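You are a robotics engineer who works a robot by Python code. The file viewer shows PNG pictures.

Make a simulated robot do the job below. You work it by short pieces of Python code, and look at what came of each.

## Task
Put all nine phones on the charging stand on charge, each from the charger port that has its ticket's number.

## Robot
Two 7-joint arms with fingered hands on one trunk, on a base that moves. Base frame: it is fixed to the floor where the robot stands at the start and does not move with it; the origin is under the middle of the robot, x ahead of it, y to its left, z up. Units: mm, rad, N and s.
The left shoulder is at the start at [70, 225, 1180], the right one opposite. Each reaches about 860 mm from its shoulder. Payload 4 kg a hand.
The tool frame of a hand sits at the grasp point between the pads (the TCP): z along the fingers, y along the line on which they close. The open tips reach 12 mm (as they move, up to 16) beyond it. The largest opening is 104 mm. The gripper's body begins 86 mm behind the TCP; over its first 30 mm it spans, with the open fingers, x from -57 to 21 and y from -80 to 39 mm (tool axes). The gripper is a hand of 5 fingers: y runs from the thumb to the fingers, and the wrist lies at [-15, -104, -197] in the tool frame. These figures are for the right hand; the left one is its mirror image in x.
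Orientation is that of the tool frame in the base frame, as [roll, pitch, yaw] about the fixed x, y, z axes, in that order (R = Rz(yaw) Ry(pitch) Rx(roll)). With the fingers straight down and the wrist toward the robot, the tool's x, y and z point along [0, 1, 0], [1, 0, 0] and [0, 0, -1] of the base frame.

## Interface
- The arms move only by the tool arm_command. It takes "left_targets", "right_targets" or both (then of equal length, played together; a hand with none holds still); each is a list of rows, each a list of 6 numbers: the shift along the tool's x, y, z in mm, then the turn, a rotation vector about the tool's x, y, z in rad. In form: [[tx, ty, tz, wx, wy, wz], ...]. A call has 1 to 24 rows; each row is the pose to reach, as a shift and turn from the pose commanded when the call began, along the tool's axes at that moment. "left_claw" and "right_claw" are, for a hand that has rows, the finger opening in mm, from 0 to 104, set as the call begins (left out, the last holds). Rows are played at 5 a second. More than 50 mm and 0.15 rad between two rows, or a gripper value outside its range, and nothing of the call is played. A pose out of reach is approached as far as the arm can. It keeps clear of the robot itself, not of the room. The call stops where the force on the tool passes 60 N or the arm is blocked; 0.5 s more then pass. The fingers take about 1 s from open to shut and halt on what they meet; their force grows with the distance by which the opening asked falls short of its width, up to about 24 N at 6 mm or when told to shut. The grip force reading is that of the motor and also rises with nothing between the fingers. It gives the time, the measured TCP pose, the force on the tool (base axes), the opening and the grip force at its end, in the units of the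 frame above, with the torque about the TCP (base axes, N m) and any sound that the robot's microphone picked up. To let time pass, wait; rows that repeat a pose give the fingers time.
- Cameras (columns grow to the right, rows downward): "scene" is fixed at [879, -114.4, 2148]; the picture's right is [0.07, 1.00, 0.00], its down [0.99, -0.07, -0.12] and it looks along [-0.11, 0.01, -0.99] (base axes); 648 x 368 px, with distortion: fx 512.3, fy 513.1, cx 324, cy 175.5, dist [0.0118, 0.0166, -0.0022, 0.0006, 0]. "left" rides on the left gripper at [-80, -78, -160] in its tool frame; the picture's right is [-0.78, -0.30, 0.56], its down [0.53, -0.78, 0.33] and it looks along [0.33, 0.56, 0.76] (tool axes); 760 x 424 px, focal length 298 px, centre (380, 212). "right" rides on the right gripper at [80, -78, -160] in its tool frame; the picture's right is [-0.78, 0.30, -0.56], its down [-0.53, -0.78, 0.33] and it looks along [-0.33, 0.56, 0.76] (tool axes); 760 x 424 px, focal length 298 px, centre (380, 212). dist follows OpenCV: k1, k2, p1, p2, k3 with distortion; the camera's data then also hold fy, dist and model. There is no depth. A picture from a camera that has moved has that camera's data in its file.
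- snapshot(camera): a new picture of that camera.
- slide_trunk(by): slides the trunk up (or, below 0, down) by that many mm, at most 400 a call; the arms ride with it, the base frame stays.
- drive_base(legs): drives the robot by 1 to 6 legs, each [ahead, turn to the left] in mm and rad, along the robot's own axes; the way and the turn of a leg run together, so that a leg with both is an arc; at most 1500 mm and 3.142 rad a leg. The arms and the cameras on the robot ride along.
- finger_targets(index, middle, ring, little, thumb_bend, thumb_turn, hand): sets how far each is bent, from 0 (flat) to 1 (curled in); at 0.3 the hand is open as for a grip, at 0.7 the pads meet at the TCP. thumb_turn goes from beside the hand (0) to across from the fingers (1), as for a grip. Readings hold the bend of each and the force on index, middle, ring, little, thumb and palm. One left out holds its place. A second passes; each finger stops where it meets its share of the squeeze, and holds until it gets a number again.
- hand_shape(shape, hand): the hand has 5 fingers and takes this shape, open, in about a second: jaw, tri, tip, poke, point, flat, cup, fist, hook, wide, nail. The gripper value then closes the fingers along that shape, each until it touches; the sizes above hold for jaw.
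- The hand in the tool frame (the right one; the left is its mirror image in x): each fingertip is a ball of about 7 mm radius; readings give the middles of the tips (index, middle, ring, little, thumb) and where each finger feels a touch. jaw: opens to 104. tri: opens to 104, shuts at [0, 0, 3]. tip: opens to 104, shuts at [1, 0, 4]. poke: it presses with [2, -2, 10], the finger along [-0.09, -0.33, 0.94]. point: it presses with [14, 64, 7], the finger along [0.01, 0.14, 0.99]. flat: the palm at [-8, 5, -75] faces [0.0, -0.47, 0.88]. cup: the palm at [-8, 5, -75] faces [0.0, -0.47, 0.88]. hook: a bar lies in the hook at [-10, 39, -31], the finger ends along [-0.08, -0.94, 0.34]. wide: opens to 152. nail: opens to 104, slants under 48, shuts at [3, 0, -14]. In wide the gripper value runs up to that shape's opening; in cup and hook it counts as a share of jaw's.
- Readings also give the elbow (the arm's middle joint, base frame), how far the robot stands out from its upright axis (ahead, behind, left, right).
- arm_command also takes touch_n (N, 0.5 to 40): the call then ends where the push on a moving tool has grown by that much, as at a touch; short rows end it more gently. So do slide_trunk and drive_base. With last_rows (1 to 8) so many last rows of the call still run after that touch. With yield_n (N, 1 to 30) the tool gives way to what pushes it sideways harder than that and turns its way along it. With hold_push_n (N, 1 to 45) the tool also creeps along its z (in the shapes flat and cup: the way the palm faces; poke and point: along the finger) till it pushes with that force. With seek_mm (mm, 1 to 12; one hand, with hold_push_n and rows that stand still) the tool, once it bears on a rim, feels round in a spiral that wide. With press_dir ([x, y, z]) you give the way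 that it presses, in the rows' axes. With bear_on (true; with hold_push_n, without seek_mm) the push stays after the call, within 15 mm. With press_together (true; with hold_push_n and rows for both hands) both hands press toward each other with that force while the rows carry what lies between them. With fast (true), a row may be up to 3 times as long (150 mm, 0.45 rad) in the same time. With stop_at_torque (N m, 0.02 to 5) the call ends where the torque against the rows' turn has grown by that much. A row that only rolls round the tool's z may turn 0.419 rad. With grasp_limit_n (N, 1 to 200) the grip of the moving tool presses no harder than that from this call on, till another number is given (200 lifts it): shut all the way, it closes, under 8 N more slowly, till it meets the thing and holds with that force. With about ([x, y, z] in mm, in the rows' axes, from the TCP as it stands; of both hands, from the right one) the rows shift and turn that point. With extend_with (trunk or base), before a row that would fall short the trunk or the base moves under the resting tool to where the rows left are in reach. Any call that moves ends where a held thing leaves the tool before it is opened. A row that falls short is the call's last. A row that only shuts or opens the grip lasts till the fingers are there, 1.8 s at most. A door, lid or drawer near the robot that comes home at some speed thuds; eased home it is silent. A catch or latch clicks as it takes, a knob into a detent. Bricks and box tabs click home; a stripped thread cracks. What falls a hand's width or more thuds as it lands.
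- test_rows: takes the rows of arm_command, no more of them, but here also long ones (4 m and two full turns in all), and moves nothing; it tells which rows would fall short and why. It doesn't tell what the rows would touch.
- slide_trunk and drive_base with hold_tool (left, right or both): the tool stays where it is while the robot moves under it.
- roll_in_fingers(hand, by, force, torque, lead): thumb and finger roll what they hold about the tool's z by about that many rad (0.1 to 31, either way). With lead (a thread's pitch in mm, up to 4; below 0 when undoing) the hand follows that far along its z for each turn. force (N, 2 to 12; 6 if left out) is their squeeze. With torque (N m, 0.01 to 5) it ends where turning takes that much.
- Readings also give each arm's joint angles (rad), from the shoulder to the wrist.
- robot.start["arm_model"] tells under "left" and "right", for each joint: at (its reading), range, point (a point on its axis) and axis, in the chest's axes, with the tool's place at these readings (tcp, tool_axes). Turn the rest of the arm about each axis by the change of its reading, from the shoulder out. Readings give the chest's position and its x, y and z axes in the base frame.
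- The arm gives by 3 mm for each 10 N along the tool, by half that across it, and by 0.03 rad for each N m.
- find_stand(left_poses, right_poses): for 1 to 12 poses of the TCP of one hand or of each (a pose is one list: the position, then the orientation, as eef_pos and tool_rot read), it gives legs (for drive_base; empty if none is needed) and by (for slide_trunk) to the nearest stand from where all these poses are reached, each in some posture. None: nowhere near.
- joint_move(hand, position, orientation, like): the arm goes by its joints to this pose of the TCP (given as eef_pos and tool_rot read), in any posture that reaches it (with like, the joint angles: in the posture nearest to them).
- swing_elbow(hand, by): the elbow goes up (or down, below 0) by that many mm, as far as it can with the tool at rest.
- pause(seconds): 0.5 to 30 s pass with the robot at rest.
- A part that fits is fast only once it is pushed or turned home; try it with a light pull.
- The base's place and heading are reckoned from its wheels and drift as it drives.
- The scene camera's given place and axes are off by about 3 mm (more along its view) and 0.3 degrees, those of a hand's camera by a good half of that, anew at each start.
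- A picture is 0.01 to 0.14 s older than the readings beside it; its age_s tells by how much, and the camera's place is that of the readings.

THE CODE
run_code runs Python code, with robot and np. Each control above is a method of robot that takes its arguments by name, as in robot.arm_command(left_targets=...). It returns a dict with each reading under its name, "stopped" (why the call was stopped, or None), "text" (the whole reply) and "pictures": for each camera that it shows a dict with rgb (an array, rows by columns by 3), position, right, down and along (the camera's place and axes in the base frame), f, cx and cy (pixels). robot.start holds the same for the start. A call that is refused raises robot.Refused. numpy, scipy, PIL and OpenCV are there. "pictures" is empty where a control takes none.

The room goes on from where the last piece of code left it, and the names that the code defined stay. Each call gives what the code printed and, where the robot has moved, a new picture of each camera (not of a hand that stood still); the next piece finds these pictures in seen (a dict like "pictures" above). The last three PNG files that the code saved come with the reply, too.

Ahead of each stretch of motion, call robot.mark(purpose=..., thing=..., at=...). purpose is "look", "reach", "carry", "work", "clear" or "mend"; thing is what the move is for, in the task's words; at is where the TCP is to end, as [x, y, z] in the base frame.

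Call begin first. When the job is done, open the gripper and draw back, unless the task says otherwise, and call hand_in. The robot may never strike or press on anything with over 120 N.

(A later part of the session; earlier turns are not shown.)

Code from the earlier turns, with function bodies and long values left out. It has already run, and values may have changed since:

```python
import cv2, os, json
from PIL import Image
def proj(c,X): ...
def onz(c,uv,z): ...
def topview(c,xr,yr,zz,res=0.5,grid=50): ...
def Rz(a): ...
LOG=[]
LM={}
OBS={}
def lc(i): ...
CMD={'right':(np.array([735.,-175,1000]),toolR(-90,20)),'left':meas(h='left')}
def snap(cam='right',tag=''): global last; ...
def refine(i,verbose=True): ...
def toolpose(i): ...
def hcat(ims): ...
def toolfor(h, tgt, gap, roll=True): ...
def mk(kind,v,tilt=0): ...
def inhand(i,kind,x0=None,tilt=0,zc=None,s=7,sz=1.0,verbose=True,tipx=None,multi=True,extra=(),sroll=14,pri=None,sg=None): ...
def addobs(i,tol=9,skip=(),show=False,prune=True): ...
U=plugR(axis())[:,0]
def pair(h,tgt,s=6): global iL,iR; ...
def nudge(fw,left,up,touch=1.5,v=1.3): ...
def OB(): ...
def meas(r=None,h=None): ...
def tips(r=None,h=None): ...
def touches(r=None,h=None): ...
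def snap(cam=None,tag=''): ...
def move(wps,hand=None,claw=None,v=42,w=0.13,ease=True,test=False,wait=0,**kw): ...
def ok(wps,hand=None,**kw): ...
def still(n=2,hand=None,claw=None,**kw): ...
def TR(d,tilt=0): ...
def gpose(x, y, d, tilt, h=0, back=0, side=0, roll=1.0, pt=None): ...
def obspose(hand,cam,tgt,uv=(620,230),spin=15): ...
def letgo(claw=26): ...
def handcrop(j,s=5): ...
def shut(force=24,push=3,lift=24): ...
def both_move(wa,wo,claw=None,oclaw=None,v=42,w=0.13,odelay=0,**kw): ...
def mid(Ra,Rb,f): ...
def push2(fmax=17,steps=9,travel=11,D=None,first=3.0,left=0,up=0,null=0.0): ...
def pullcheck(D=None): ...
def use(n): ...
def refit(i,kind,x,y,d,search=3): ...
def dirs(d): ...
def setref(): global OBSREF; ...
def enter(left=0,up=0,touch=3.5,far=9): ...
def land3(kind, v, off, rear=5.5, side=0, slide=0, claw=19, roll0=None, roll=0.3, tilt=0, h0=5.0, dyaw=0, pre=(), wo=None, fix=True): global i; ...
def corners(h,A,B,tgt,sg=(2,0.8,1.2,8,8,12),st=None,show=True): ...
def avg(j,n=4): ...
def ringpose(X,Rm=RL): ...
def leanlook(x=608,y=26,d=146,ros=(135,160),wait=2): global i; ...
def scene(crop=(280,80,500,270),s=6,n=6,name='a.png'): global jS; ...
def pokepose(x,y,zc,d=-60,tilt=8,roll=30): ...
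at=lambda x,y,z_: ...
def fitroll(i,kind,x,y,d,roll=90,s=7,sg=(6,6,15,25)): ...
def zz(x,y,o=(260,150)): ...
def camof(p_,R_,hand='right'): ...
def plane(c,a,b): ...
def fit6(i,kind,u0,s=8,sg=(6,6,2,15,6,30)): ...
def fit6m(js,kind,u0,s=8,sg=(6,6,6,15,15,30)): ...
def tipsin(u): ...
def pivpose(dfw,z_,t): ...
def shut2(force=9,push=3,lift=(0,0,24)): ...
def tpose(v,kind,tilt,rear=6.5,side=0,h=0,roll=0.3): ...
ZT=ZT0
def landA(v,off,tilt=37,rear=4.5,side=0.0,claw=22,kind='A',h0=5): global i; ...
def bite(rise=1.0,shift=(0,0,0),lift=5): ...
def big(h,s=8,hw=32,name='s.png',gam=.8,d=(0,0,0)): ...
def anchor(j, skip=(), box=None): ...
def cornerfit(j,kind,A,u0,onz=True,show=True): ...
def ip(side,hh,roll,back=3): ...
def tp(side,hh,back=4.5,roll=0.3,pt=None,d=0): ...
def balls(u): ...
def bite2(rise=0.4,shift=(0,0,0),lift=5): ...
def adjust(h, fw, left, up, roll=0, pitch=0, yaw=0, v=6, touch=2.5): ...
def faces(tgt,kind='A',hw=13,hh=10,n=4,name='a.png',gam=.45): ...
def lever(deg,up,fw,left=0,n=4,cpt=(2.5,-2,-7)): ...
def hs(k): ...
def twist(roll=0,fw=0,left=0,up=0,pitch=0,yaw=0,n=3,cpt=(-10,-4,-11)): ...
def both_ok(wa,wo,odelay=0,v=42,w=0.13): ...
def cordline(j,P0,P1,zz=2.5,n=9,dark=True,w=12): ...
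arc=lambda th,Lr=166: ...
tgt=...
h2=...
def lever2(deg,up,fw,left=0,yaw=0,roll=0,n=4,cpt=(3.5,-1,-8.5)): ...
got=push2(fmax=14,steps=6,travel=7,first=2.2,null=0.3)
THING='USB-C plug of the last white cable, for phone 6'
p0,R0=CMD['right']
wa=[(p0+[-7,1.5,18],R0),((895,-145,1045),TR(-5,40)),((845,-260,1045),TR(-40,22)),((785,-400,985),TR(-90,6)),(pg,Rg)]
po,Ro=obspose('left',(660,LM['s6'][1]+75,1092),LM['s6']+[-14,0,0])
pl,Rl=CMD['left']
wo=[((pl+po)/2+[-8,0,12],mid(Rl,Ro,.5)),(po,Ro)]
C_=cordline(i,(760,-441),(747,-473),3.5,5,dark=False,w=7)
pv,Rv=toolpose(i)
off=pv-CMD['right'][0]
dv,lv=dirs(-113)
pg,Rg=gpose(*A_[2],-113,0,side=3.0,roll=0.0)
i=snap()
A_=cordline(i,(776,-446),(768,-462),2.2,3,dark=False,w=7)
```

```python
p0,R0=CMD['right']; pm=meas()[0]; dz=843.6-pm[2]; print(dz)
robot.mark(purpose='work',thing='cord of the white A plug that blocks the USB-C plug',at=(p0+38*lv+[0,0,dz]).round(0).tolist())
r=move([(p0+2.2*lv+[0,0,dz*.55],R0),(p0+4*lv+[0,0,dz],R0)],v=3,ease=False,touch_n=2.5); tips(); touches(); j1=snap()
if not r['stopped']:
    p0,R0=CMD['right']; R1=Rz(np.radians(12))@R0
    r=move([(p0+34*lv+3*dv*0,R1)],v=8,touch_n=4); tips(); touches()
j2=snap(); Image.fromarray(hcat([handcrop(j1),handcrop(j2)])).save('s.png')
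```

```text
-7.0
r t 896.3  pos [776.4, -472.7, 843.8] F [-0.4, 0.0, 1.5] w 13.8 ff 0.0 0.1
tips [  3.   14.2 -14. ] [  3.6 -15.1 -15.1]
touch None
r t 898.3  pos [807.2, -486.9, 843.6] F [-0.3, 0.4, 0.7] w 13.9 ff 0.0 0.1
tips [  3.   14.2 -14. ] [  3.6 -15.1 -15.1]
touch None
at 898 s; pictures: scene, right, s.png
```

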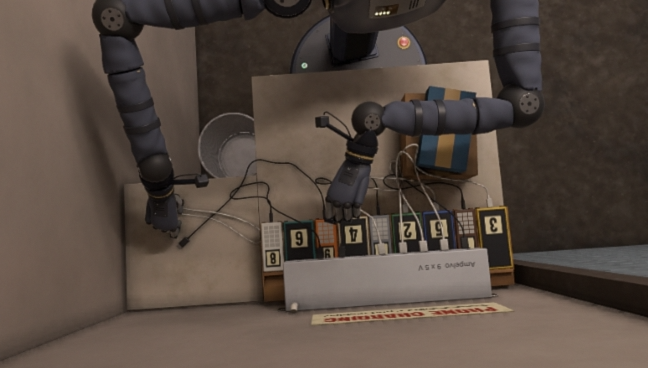

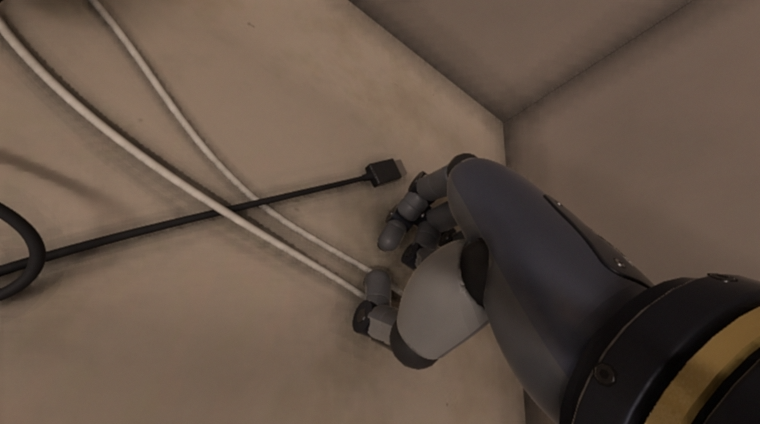

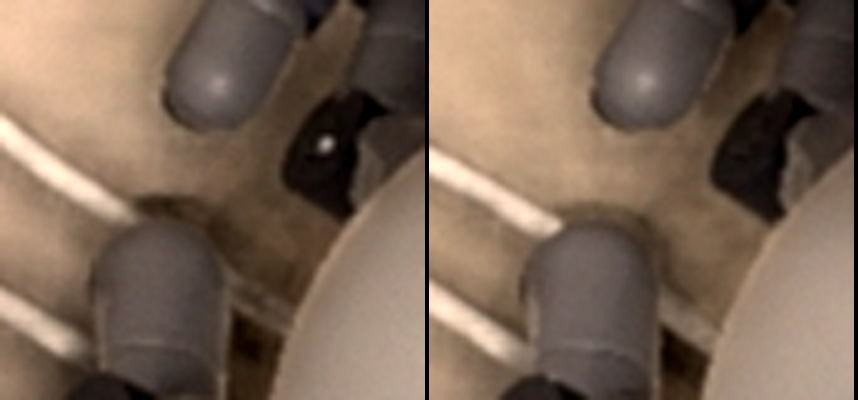

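```python
r=still(1,claw=0,grasp_limit_n=5); tips(); touches(); j1=snap()
p0,R0=CMD['right']; dv,lv=dirs(-101); R1=Rz(np.radians(12))@R0
r=move([(p0+2*lv+[0,0,11],R0),(p0+16*lv+[0,0,15],mid(R0,R1,.5)),(p0+30*lv+[0,0,11],R1)],v=8,touch_n=4); tips(); touches()
j2=snap(); Image.fromarray(hcat([handcrop(j1),handcrop(j2)])).save('s.png'); scene((130,165,230,265),7,3,name='b.png')
```

```text
r t 899.9  pos [807.5, -487.2, 843.5] F [-0.1, 0.6, 0.6] w 0.0 ff 0.0 0.0
tips [  3.8   3.6 -13.1] [  2.5  -9.4 -15. ]
touch None
r t 902.2  pos [838.3, -493.2, 853.1] F [0.2, 0.2, -0.1] w 0.0 ff 0.1 0.1
tips [  3.8   3.6 -13.1] [  2.5  -9.4 -15. ]
touch None
at 902 s; pictures: scene, right, s.png, b.png
```

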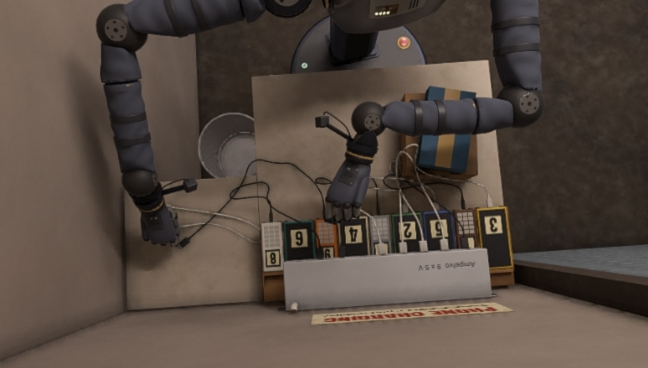

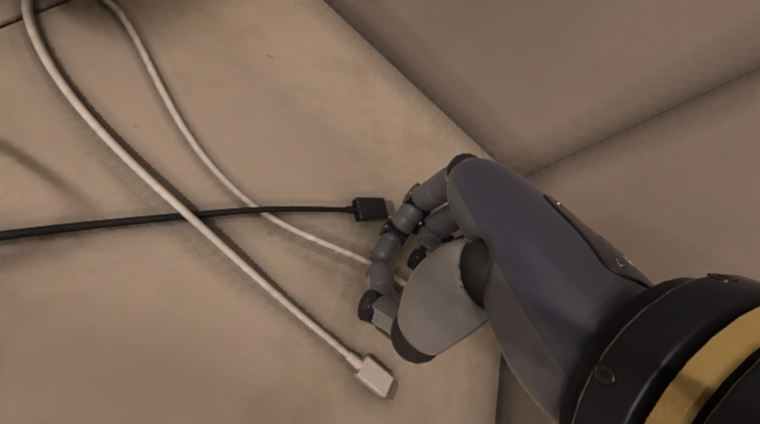

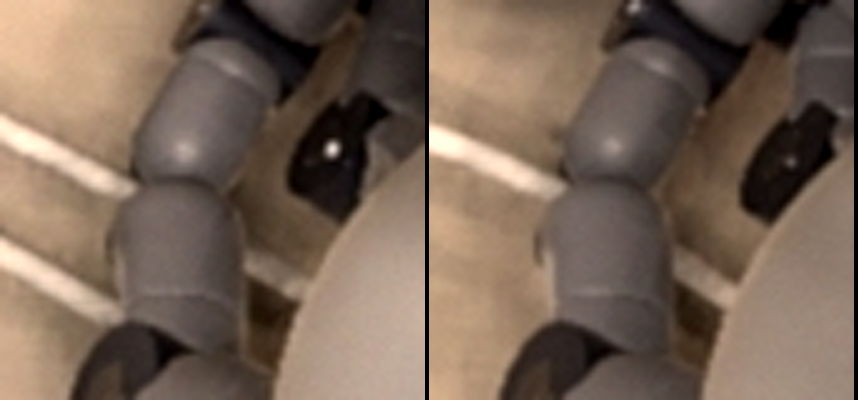

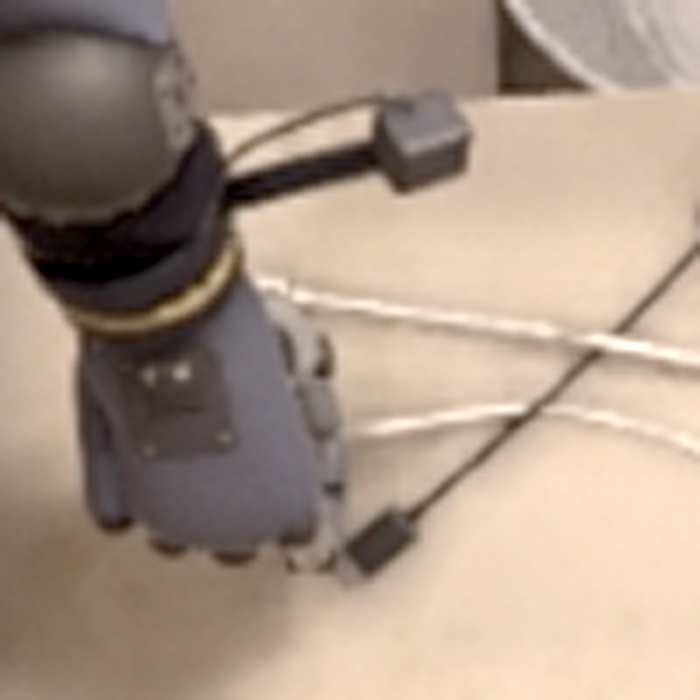

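```python
i=snap(); addobs(i); refine(i,False); X=onz(lc(i),(374,378),ZT+5); X2=onz(lc(i),(340,347),ZT+3); d0=np.degrees(np.arctan2(*(X-X2)[[1,0]])); print(X,d0)
v,off,im=refit(i,'C',X[0],X[1],d0,search=4)
p0,R0=CMD['right']; robot.mark(purpose='clear',thing='cord of the white A plug',at=(p0+[0,0,20]).round(0).tolist())
r=move([(p0+[0,0,-4.5],R0)],v=5,ease=False,claw=16,grasp_limit_n=24)
pg,Rg=gpose(*v,0,h=30,back=5); pg[:2]-=off[:2]
wa=[(p0+[0,0,14],R0),((p0+pg)/2+[0,0,16],mid(R0,Rg,.5)),(pg,Rg)]
if ok(wa):
    robot.mark(purpose='reach',thing=THING,at=(pg-[0,0,30]).round(0).tolist())
    r=move(wa,v=20,claw=19); i=snap(); addobs(i); refine(i,False); v,off,im2=refit(i,'C',*v,search=4); Image.fromarray(hcat([im,im2])).save('s.png')
    j=setref(); print([k[1] for k in OBS if k[0]==j]); tgt=LM['s6'].copy(); iR=iL=j; faces(tgt,'C',name='f.png')
```

```text
[ 778.88 -513.87  854.7 ] -105.59017482121855
plug [ 779.83 -513.98 -101.45] off [-1.91  1.43 -2.65]
r t 903.1  pos [837.5, -493.2, 850.6] F [0.4, 0.5, -0.2] w 11.4 ff 0.0 0.0
r t 904.7  pos [780.5, -513.6, 873.3] F [0.7, 0.4, -0.5] w 19.1 ff 0.0 0.0
plug [ 779.03 -514.96 -100.95] off [-2.19  0.17 -1.8 ]
pic 1296 ['p9', 's6', 't6', 't9'] shift [1.2 1.9 1.1] rot [-0.7 -0.8 -1.2] rms 0.2
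['p9', 's6', 't6', 't9']
at 905 s; pictures: scene, right, s.png, f.png
```

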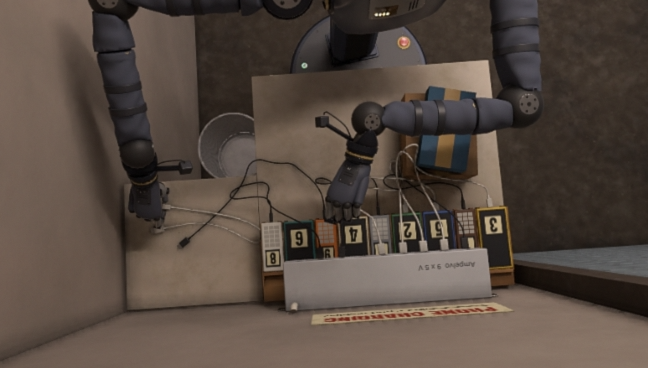

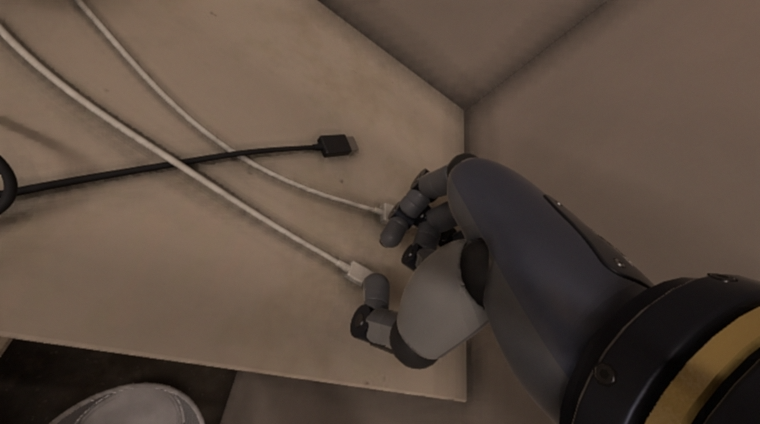

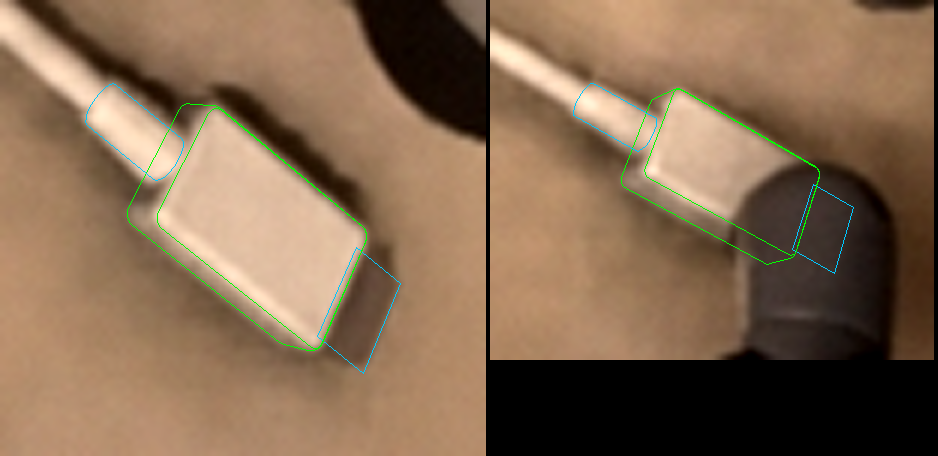

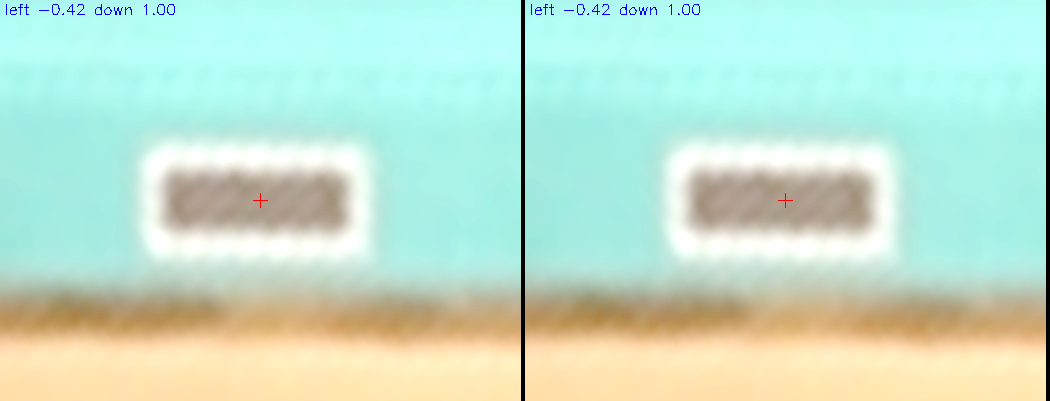

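```python
tgt=LM['s6']+np.array([0,0.2,0])
res=land3('C',v,off,rear=5.0,side=0,claw=19,h0=4.5); print(last['right_elbow'])
```

```text
r t 906.3  pos [780.6, -513.8, 847.5] F [0.0, -1.0, -0.1] w 19.1 ff 0.0 0.0
plug [ 779.82 -516.38 -101.46] off [-2.16  0.6  -0.92]
pads from rear, side, height [ 4.6 -0.2 11.6]
r t 907.5 stopped in row 3 touch pos [780.9, -514.8, 844.3] F [-0.5, -0.1, 0.2] w 19.5 ff 0.6 0.0
tips [  3.1  17.5 -14.2] [  1.6 -17.2 -14.6]
touch [(0, [6.9, 12.0, -7.3], [794, -510, 852])]
plug [ 779.13 -516.35 -101.32] off [-2.61 -0.11 -1.76]
pads from rear, side, height [5.6 0.2 7.2]
hand dir -101.5
[412.4, -492.3, 1199.3]
at 907 s; pictures: scene, right, s.png
```

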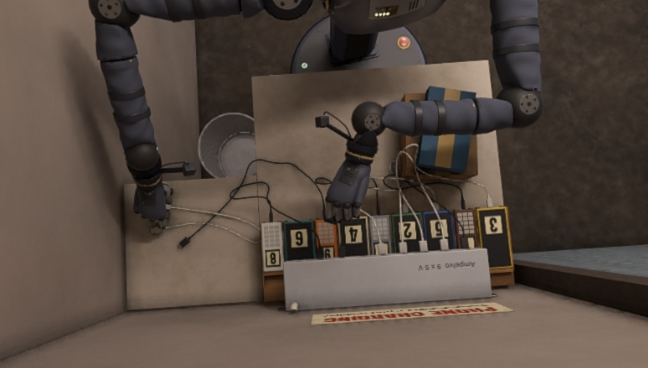

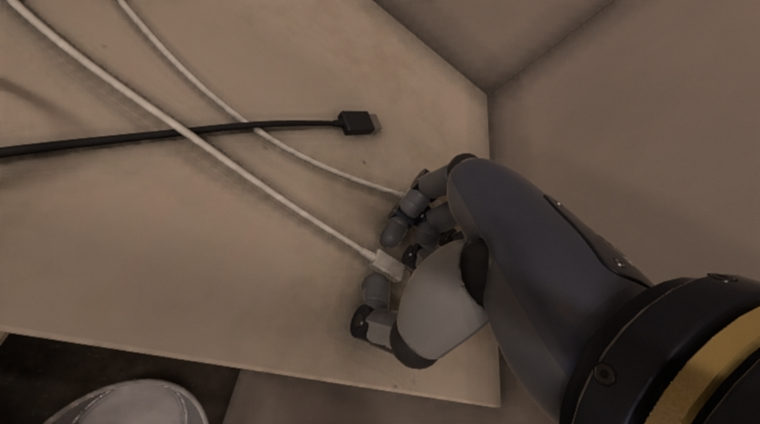

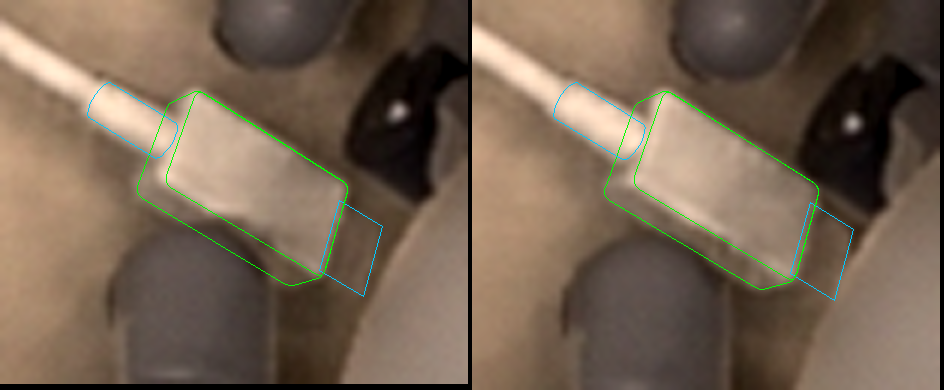

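```python
ic=shut(24,push=4); h=inhand(ic,'C',x0=[-2,-.5,-9.5,0,0,0],multi=False); Image.fromarray(h['im']).save('o.png')
js=snap('scene'); avg(js,4); jl=snap('left'); addobs(jl); refine(jl,False)
# heights along port 8's cord: scene rays against the left picture
def cordh(P):
    c=lc(js); cl=lc(jl); g=cv2.GaussianBlur(cl['rgb'].astype(np.float32).mean(2),(0,0),1.0); im=cl['rgb'].copy()
    for k,xy in enumerate(P):
        u=proj(c,np.array([*xy,ZT+3.]))
        for zz_ in range(860,1001,20):
            q=proj(cl,onz(c,u,zz_)); cv2.circle(im,tuple(np.round(q).astype(int).tolist()),1,[(255,0,0),(0,255,0),(0,160,255),(255,255,0)][k%4],-1)
    return im
Image.fromarray(cv2.resize(cordh([(845,-185),(820,-222),(800,-250)])[60:300,440:760],None,fx=3,fy=3,interpolation=cv2.INTER_CUBIC)).save('a.png')
```

```text
r t 908.0  pos [780.9, -514.6, 844.4] F [0.9, -0.9, 4.5] w 18.6 ff 3.7 0.0
r t 909.0  pos [781.0, -513.2, 841.4] F [0.3, -1.0, 2.3] w 12.1 ff 3.8 1.6
tips [  4.5  11.  -14.9] [  3.  -14.1 -16. ]
r t 909.9  pos [781.7, -513.5, 843.6] F [0.3, -2.1, 5.9] w 7.7 ff 21.4 19.9
tips [  5.4   9.8 -13.5] [  3.7 -12.4 -14.9]
r t 911.1  pos [781.6, -513.8, 865.0] F [-0.9, 0.0, 0.5] w 6.6 ff 19.2 19.1
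tips [  4.6  10.2 -13.7] [  2.1 -12.9 -15.3]
touch [(0, [0.4, 5.1, -8.7], [787, -514, 874]), (4, [0.7, -6.5, -10.3], [775, -512, 875])]
inhand 1301 [-2.37 -0.8  -9.84  3.92  3.21  0.43] prior [ 3.35 -0.95 -9.3 ] tip [-19.04   0.34 -10.78] cost 188
diff 0.8
at 911 s; pictures: scene, right, s.png, o.png, a.png
```

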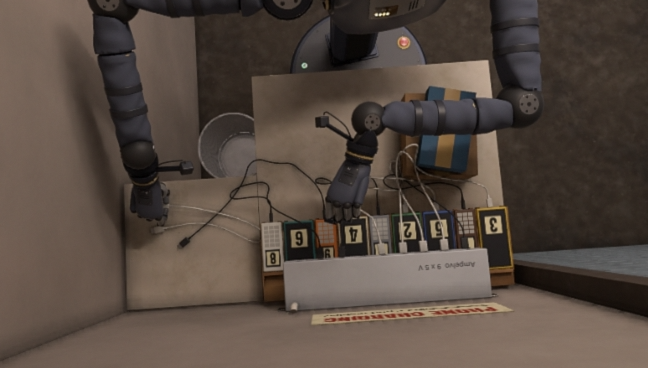

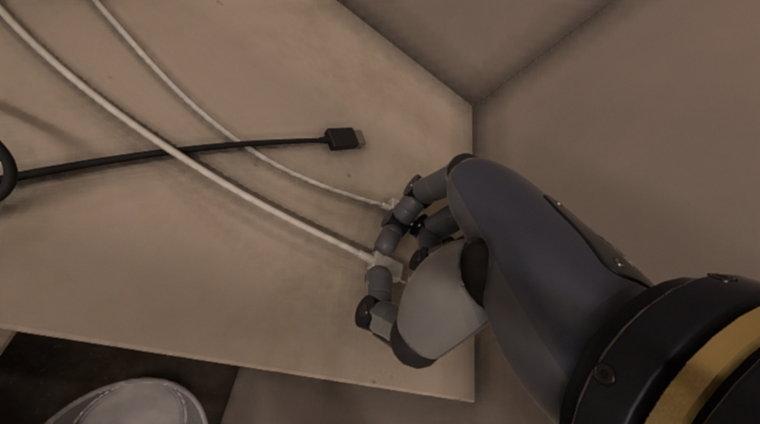

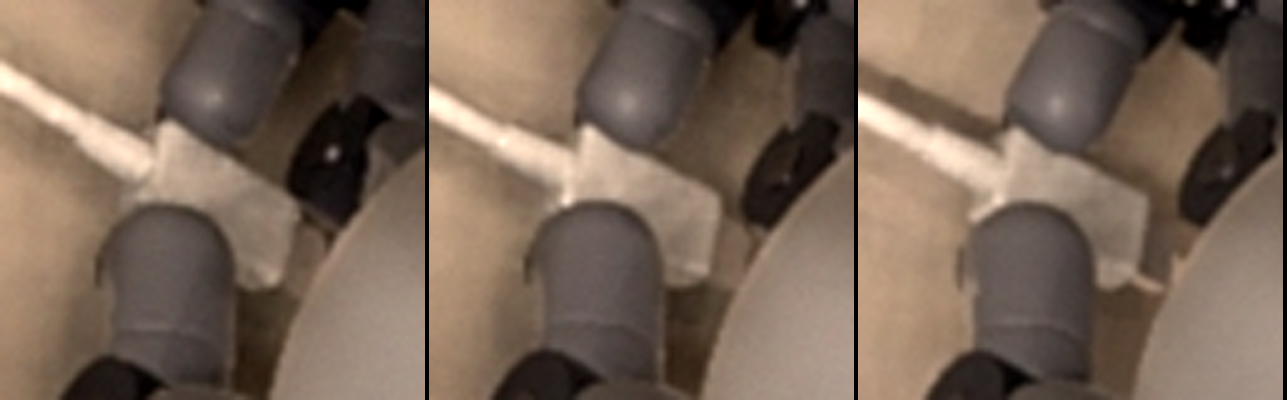

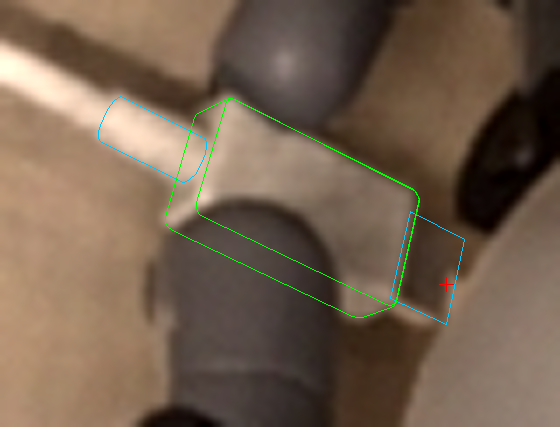

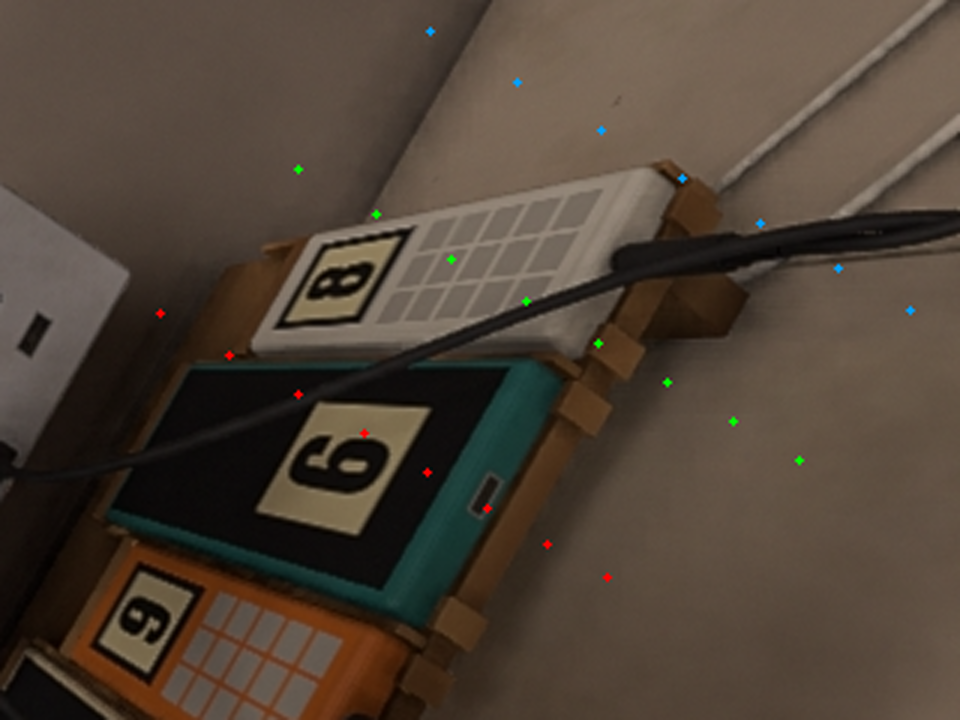

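```python
p1,R1=toolfor(mk('C',[-2.4,-.8,-9.8,2,2,0],0),tgt,14); p0,R0=CMD['right']; print(p1)
wa=[((775,-490,925),mid(R0,R1,.12)),((760,-400,975),mid(R0,R1,.45)),((752,-280,975),mid(R0,R1,.85)),((755,-198,940),R1),((765,-184,902),R1)]
if ok(wa+[(p1,R1)]):
    r=move(wa,v=26,w=0.11); tips(); print(r['right_elbow'])
    js=snap('scene'); Image.fromarray(topview(lc(js),(640,980),(-570,-100),ZT+3,res=0.45)).save('a.png'); jl=snap('left'); Image.fromarray(LOG[jl]['c']['rgb']).save('l.png')
```

```text
[ 808.97 -181.9   896.91]
r t 915.8  pos [764.6, -184.0, 899.1] F [-0.1, -0.5, 1.2] w 6.4 ff 19.6 19.7
tips [  3.   10.5 -14.1] [  4.3 -13.7 -14.6]
[527.0, -463.3, 1146.4]
at 916 s; pictures: scene, right, a.png, l.png
```

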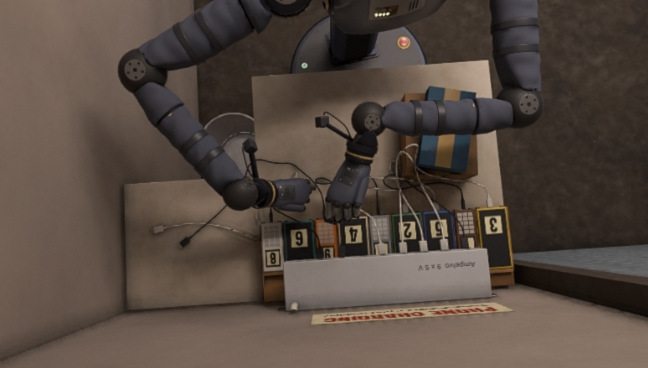

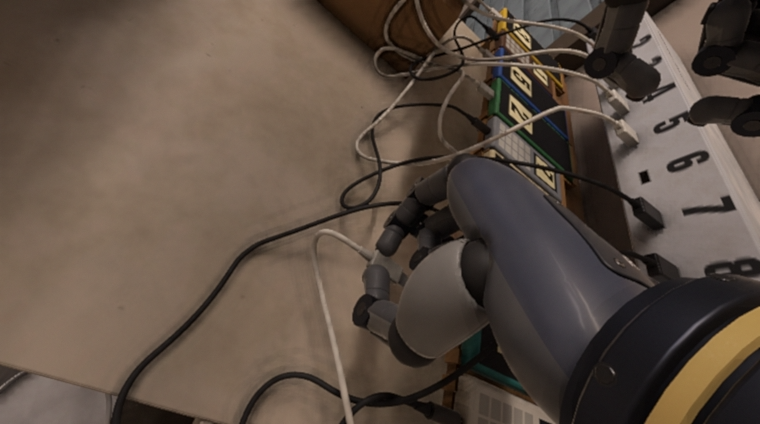

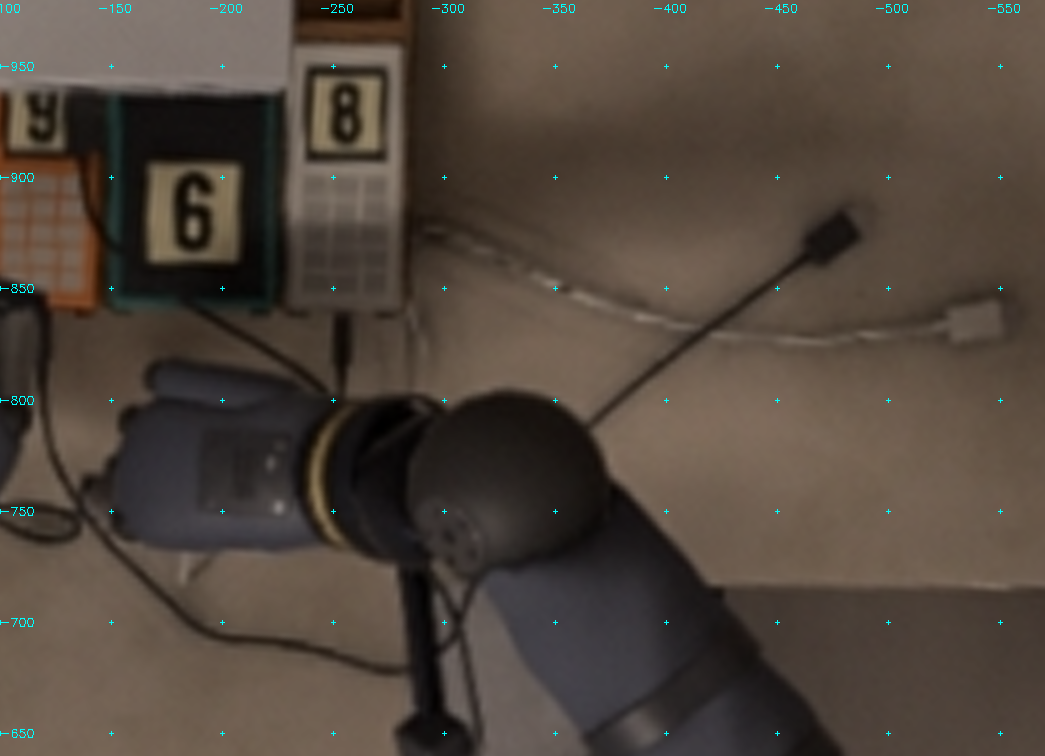

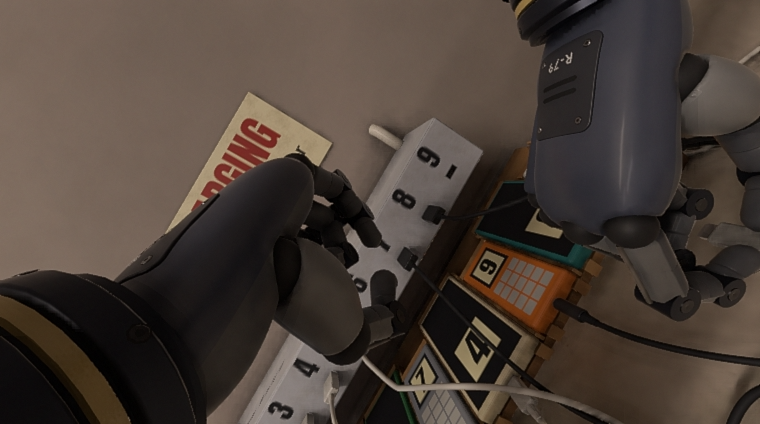

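```python
r=move([(p1+[-15,-1,0.5],R1),(p1,R1)],v=14,touch_n=4); tips(); touches()
iR=snap(); iL=snap(OB()); addobs(iR); refine(iR,False); anchor(iL); big(h,d=(2,0,0)); print(LOG[iL].get('anch'),[k[1] for k in OBS if k[0]==iR])
Image.fromarray(LOG[iL]['c']['rgb']).save('l.png')
```

```text
r t 917.9  pos [807.9, -183.1, 896.1] F [0.6, -0.9, -0.2] w 6.4 ff 19.7 19.7
tips [  3.   10.5 -14.1] [  4.3 -13.7 -14.6]
touch [(0, [-0.4, 5.5, -9.0], [809, -178, 905]), (4, [0.3, -7.2, -8.8], [808, -190, 905])]
(10, array([0. , 0.3, 0.2])) ['p6', 't7', 't5', 't1']
at 918 s; pictures: scene, right, s.png, l.png
```

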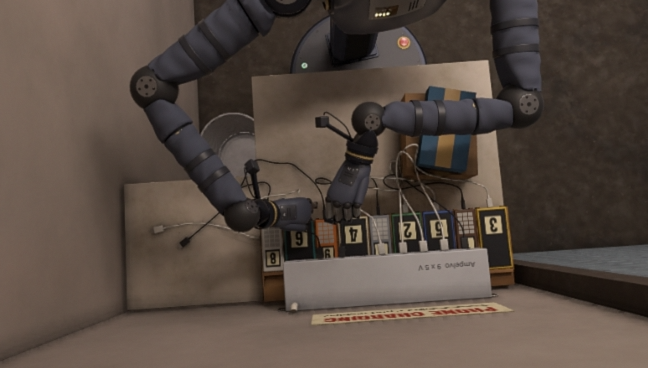

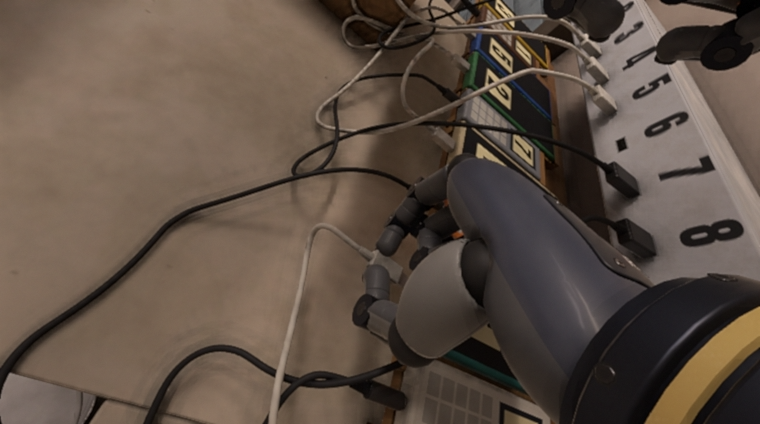

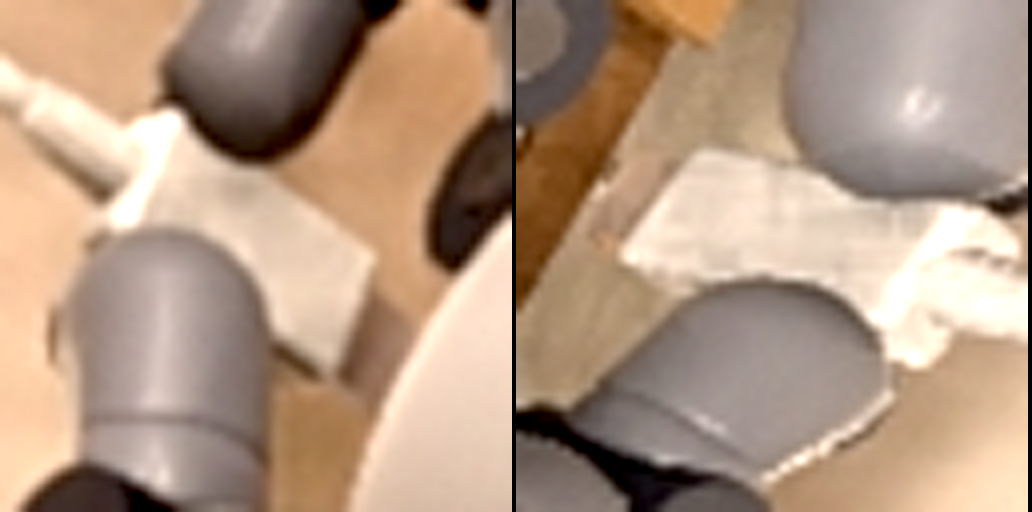

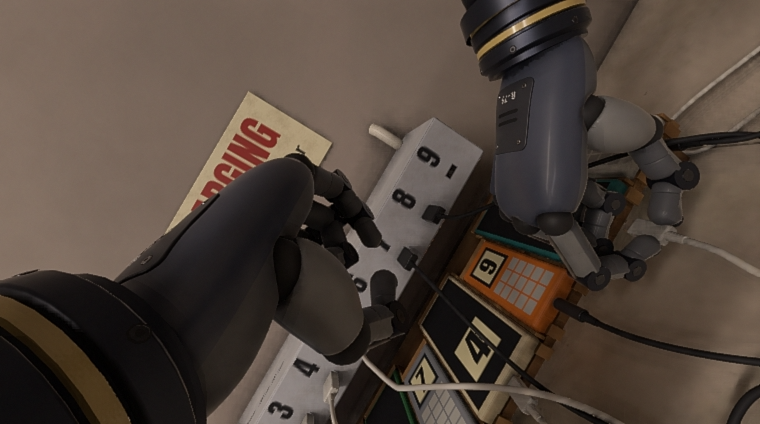

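```python
h=corners(h,{'FL':(376,262),'FR':(335,372),'RL':(178,112),'RR':(112,225),'RRb':(88,238,2)},{'FR':(700,152),'FL':(622,258),'RR':(955,205),'RL':(875,322),'RLb':(915,365,1.5),'TL':(585,225,2)},tgt,sg=(2,1,1.5,10,10,12))
```

```text
corners [-1.94 -1.34 -9.56 -4.81 -0.1  -0.23] tool shift [ 0.71 -0.73  0.24] tip [-18.62  -2.75  -9.53] res 1.4
tip vs socket (in,left,up) [-14.8  -3.4  -2.8] roll,pitch-up,yaw [-0.3 -2.1 -7.3]
at 918 s; pictures: o.png
```

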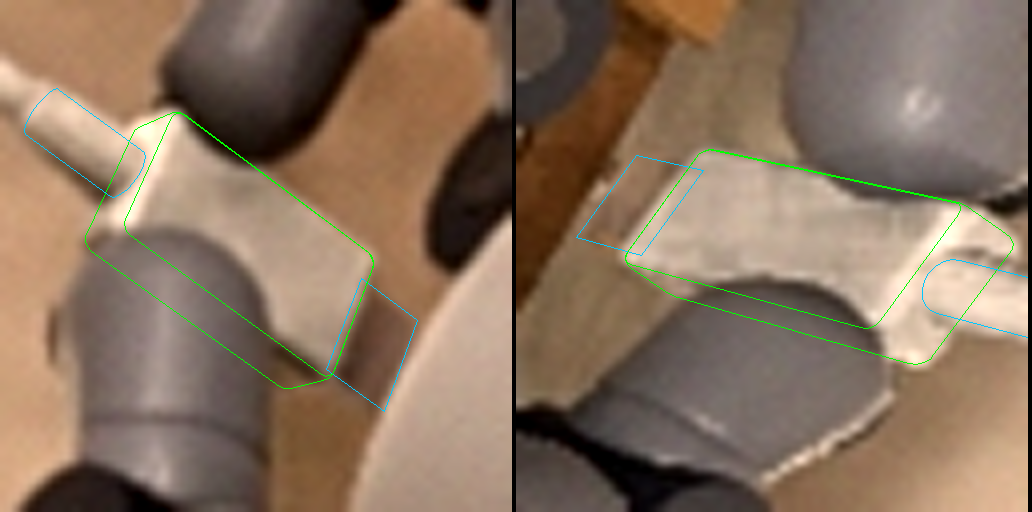

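```python
r=adjust(h,11,3.2,2.2,pitch=1.5,yaw=6); pair(h,tgt); faces(tgt,'C',name='f.png',gam=.7)
```

```text
r t 919.0  pos [817.2, -181.8, 896.3] F [-0.1, 0.4, 0.2] w 6.4 ff 19.7 19.9
tips [  3.   10.5 -14.1] [  4.3 -13.7 -14.6]
tool [ 818.87 -179.34  895.3 ] cmd [ 819.96 -180.74  898.62]
tip vs socket (in,left,up) [-4.7  2.  -2. ] roll,pitch-up,yaw [-0.2 -0.7 -1. ]
at 919 s; pictures: scene, right, s.png, f.png
```

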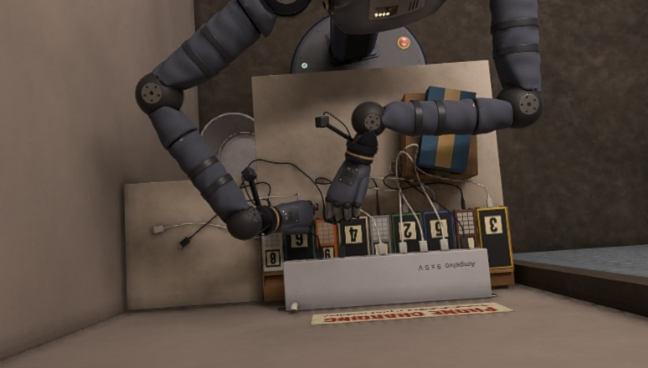

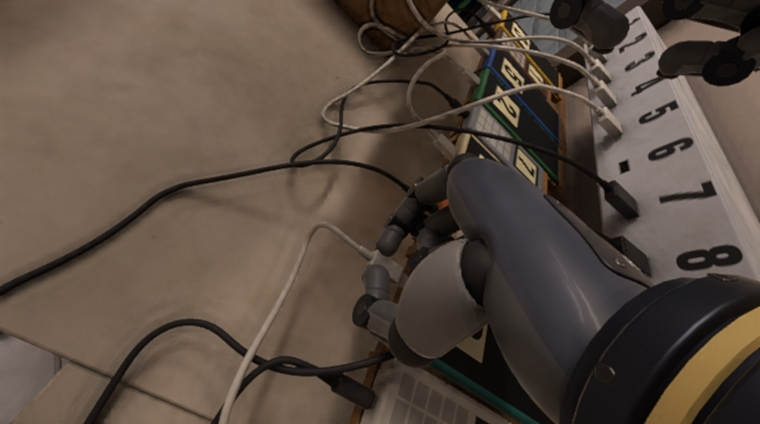

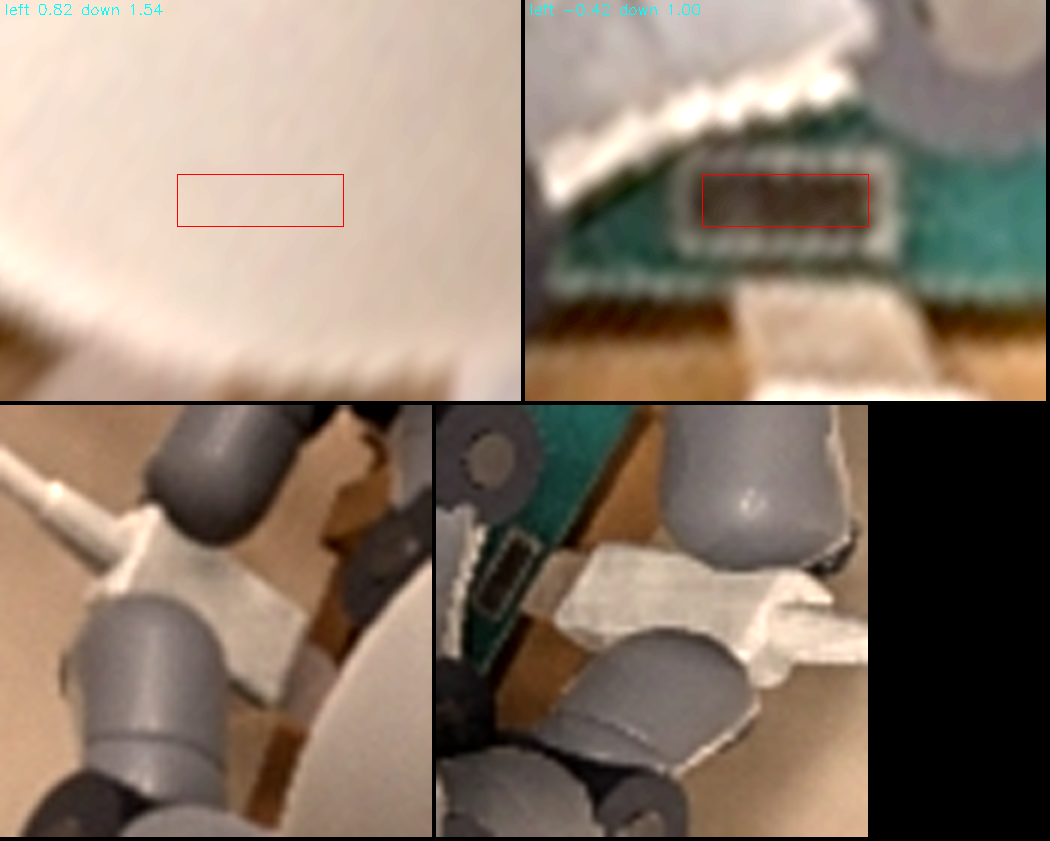

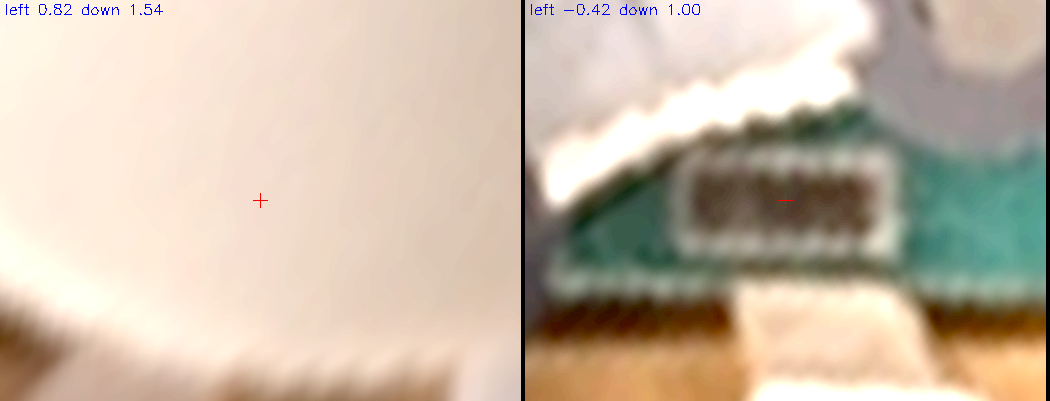

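```python
r=nudge(3.2,-0.5,0.7,touch=2.0); pair(h,tgt); faces(tgt,'C',name='f.png',gam=.7)
```

```text
r t 919.9  pos [820.6, -182.2, 896.9] F [-0.6, -0.2, -1.5] w 6.4 ff 19.7 19.6
tips [  3.   10.5 -14.1] [  4.3 -13.7 -14.6]
tool [ 820.83 -180.84  896.32] cmd [ 823.16 -181.25  899.32]
tip vs socket (in,left,up) [-2.7  0.5 -1. ] roll,pitch-up,yaw [-0.1 -0.7 -1.1]
at 920 s; pictures: scene, s.png, f.png
```

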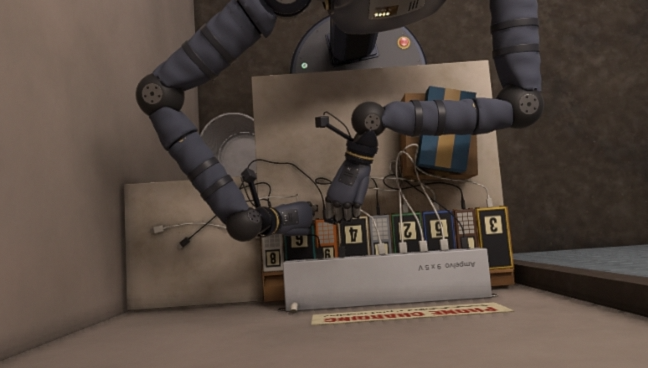

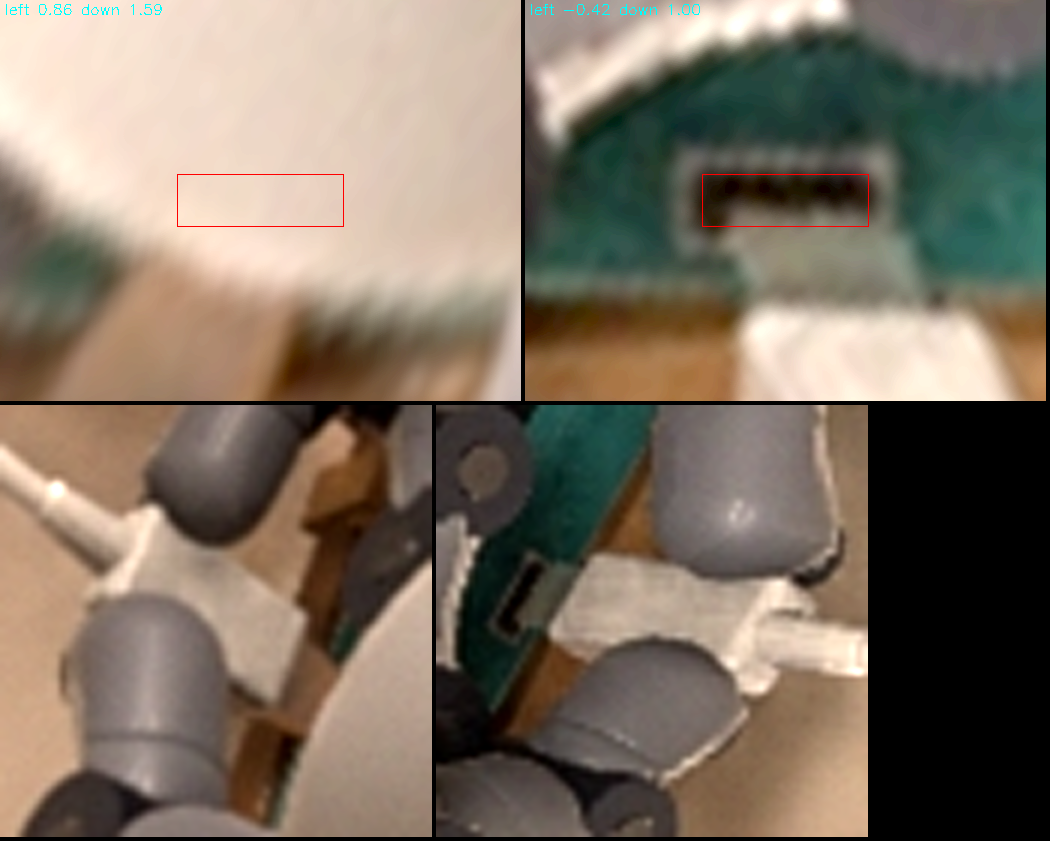

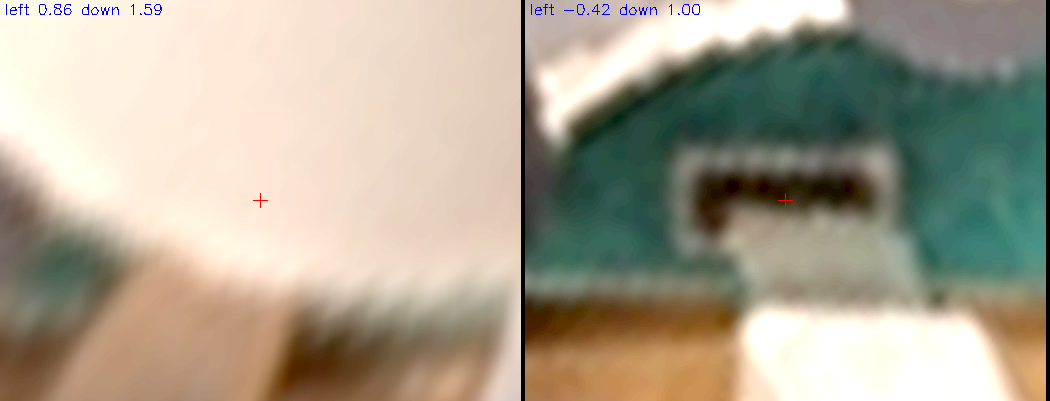

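```python
robot.mark(purpose='work',thing=THING,at=(meas()[0]+9*U).round(0).tolist())
r=enter(0.25,0.1,touch=3.2,far=8); pair(h,tgt); faces(tgt,'C',name='f.png',gam=.7)
```

```text
r t 921.4 stopped in row 5 touch pos [824.2, -181.4, 897.7] F [-1.4, 0.1, -0.2] w 6.1 ff 21.3 21.3
tips [  3.8   9.6 -13.5] [  4.3 -13.7 -14.6]
in 3.6
tool [ 824.76 -179.77  896.36] cmd [ 824.2  -180.99  899.42]
tip vs socket (in,left,up) [ 1.2  1.6 -0.9] roll,pitch-up,yaw [-0.3 -0.6 -1. ]
at 921 s; pictures: scene, s.png, f.png
```

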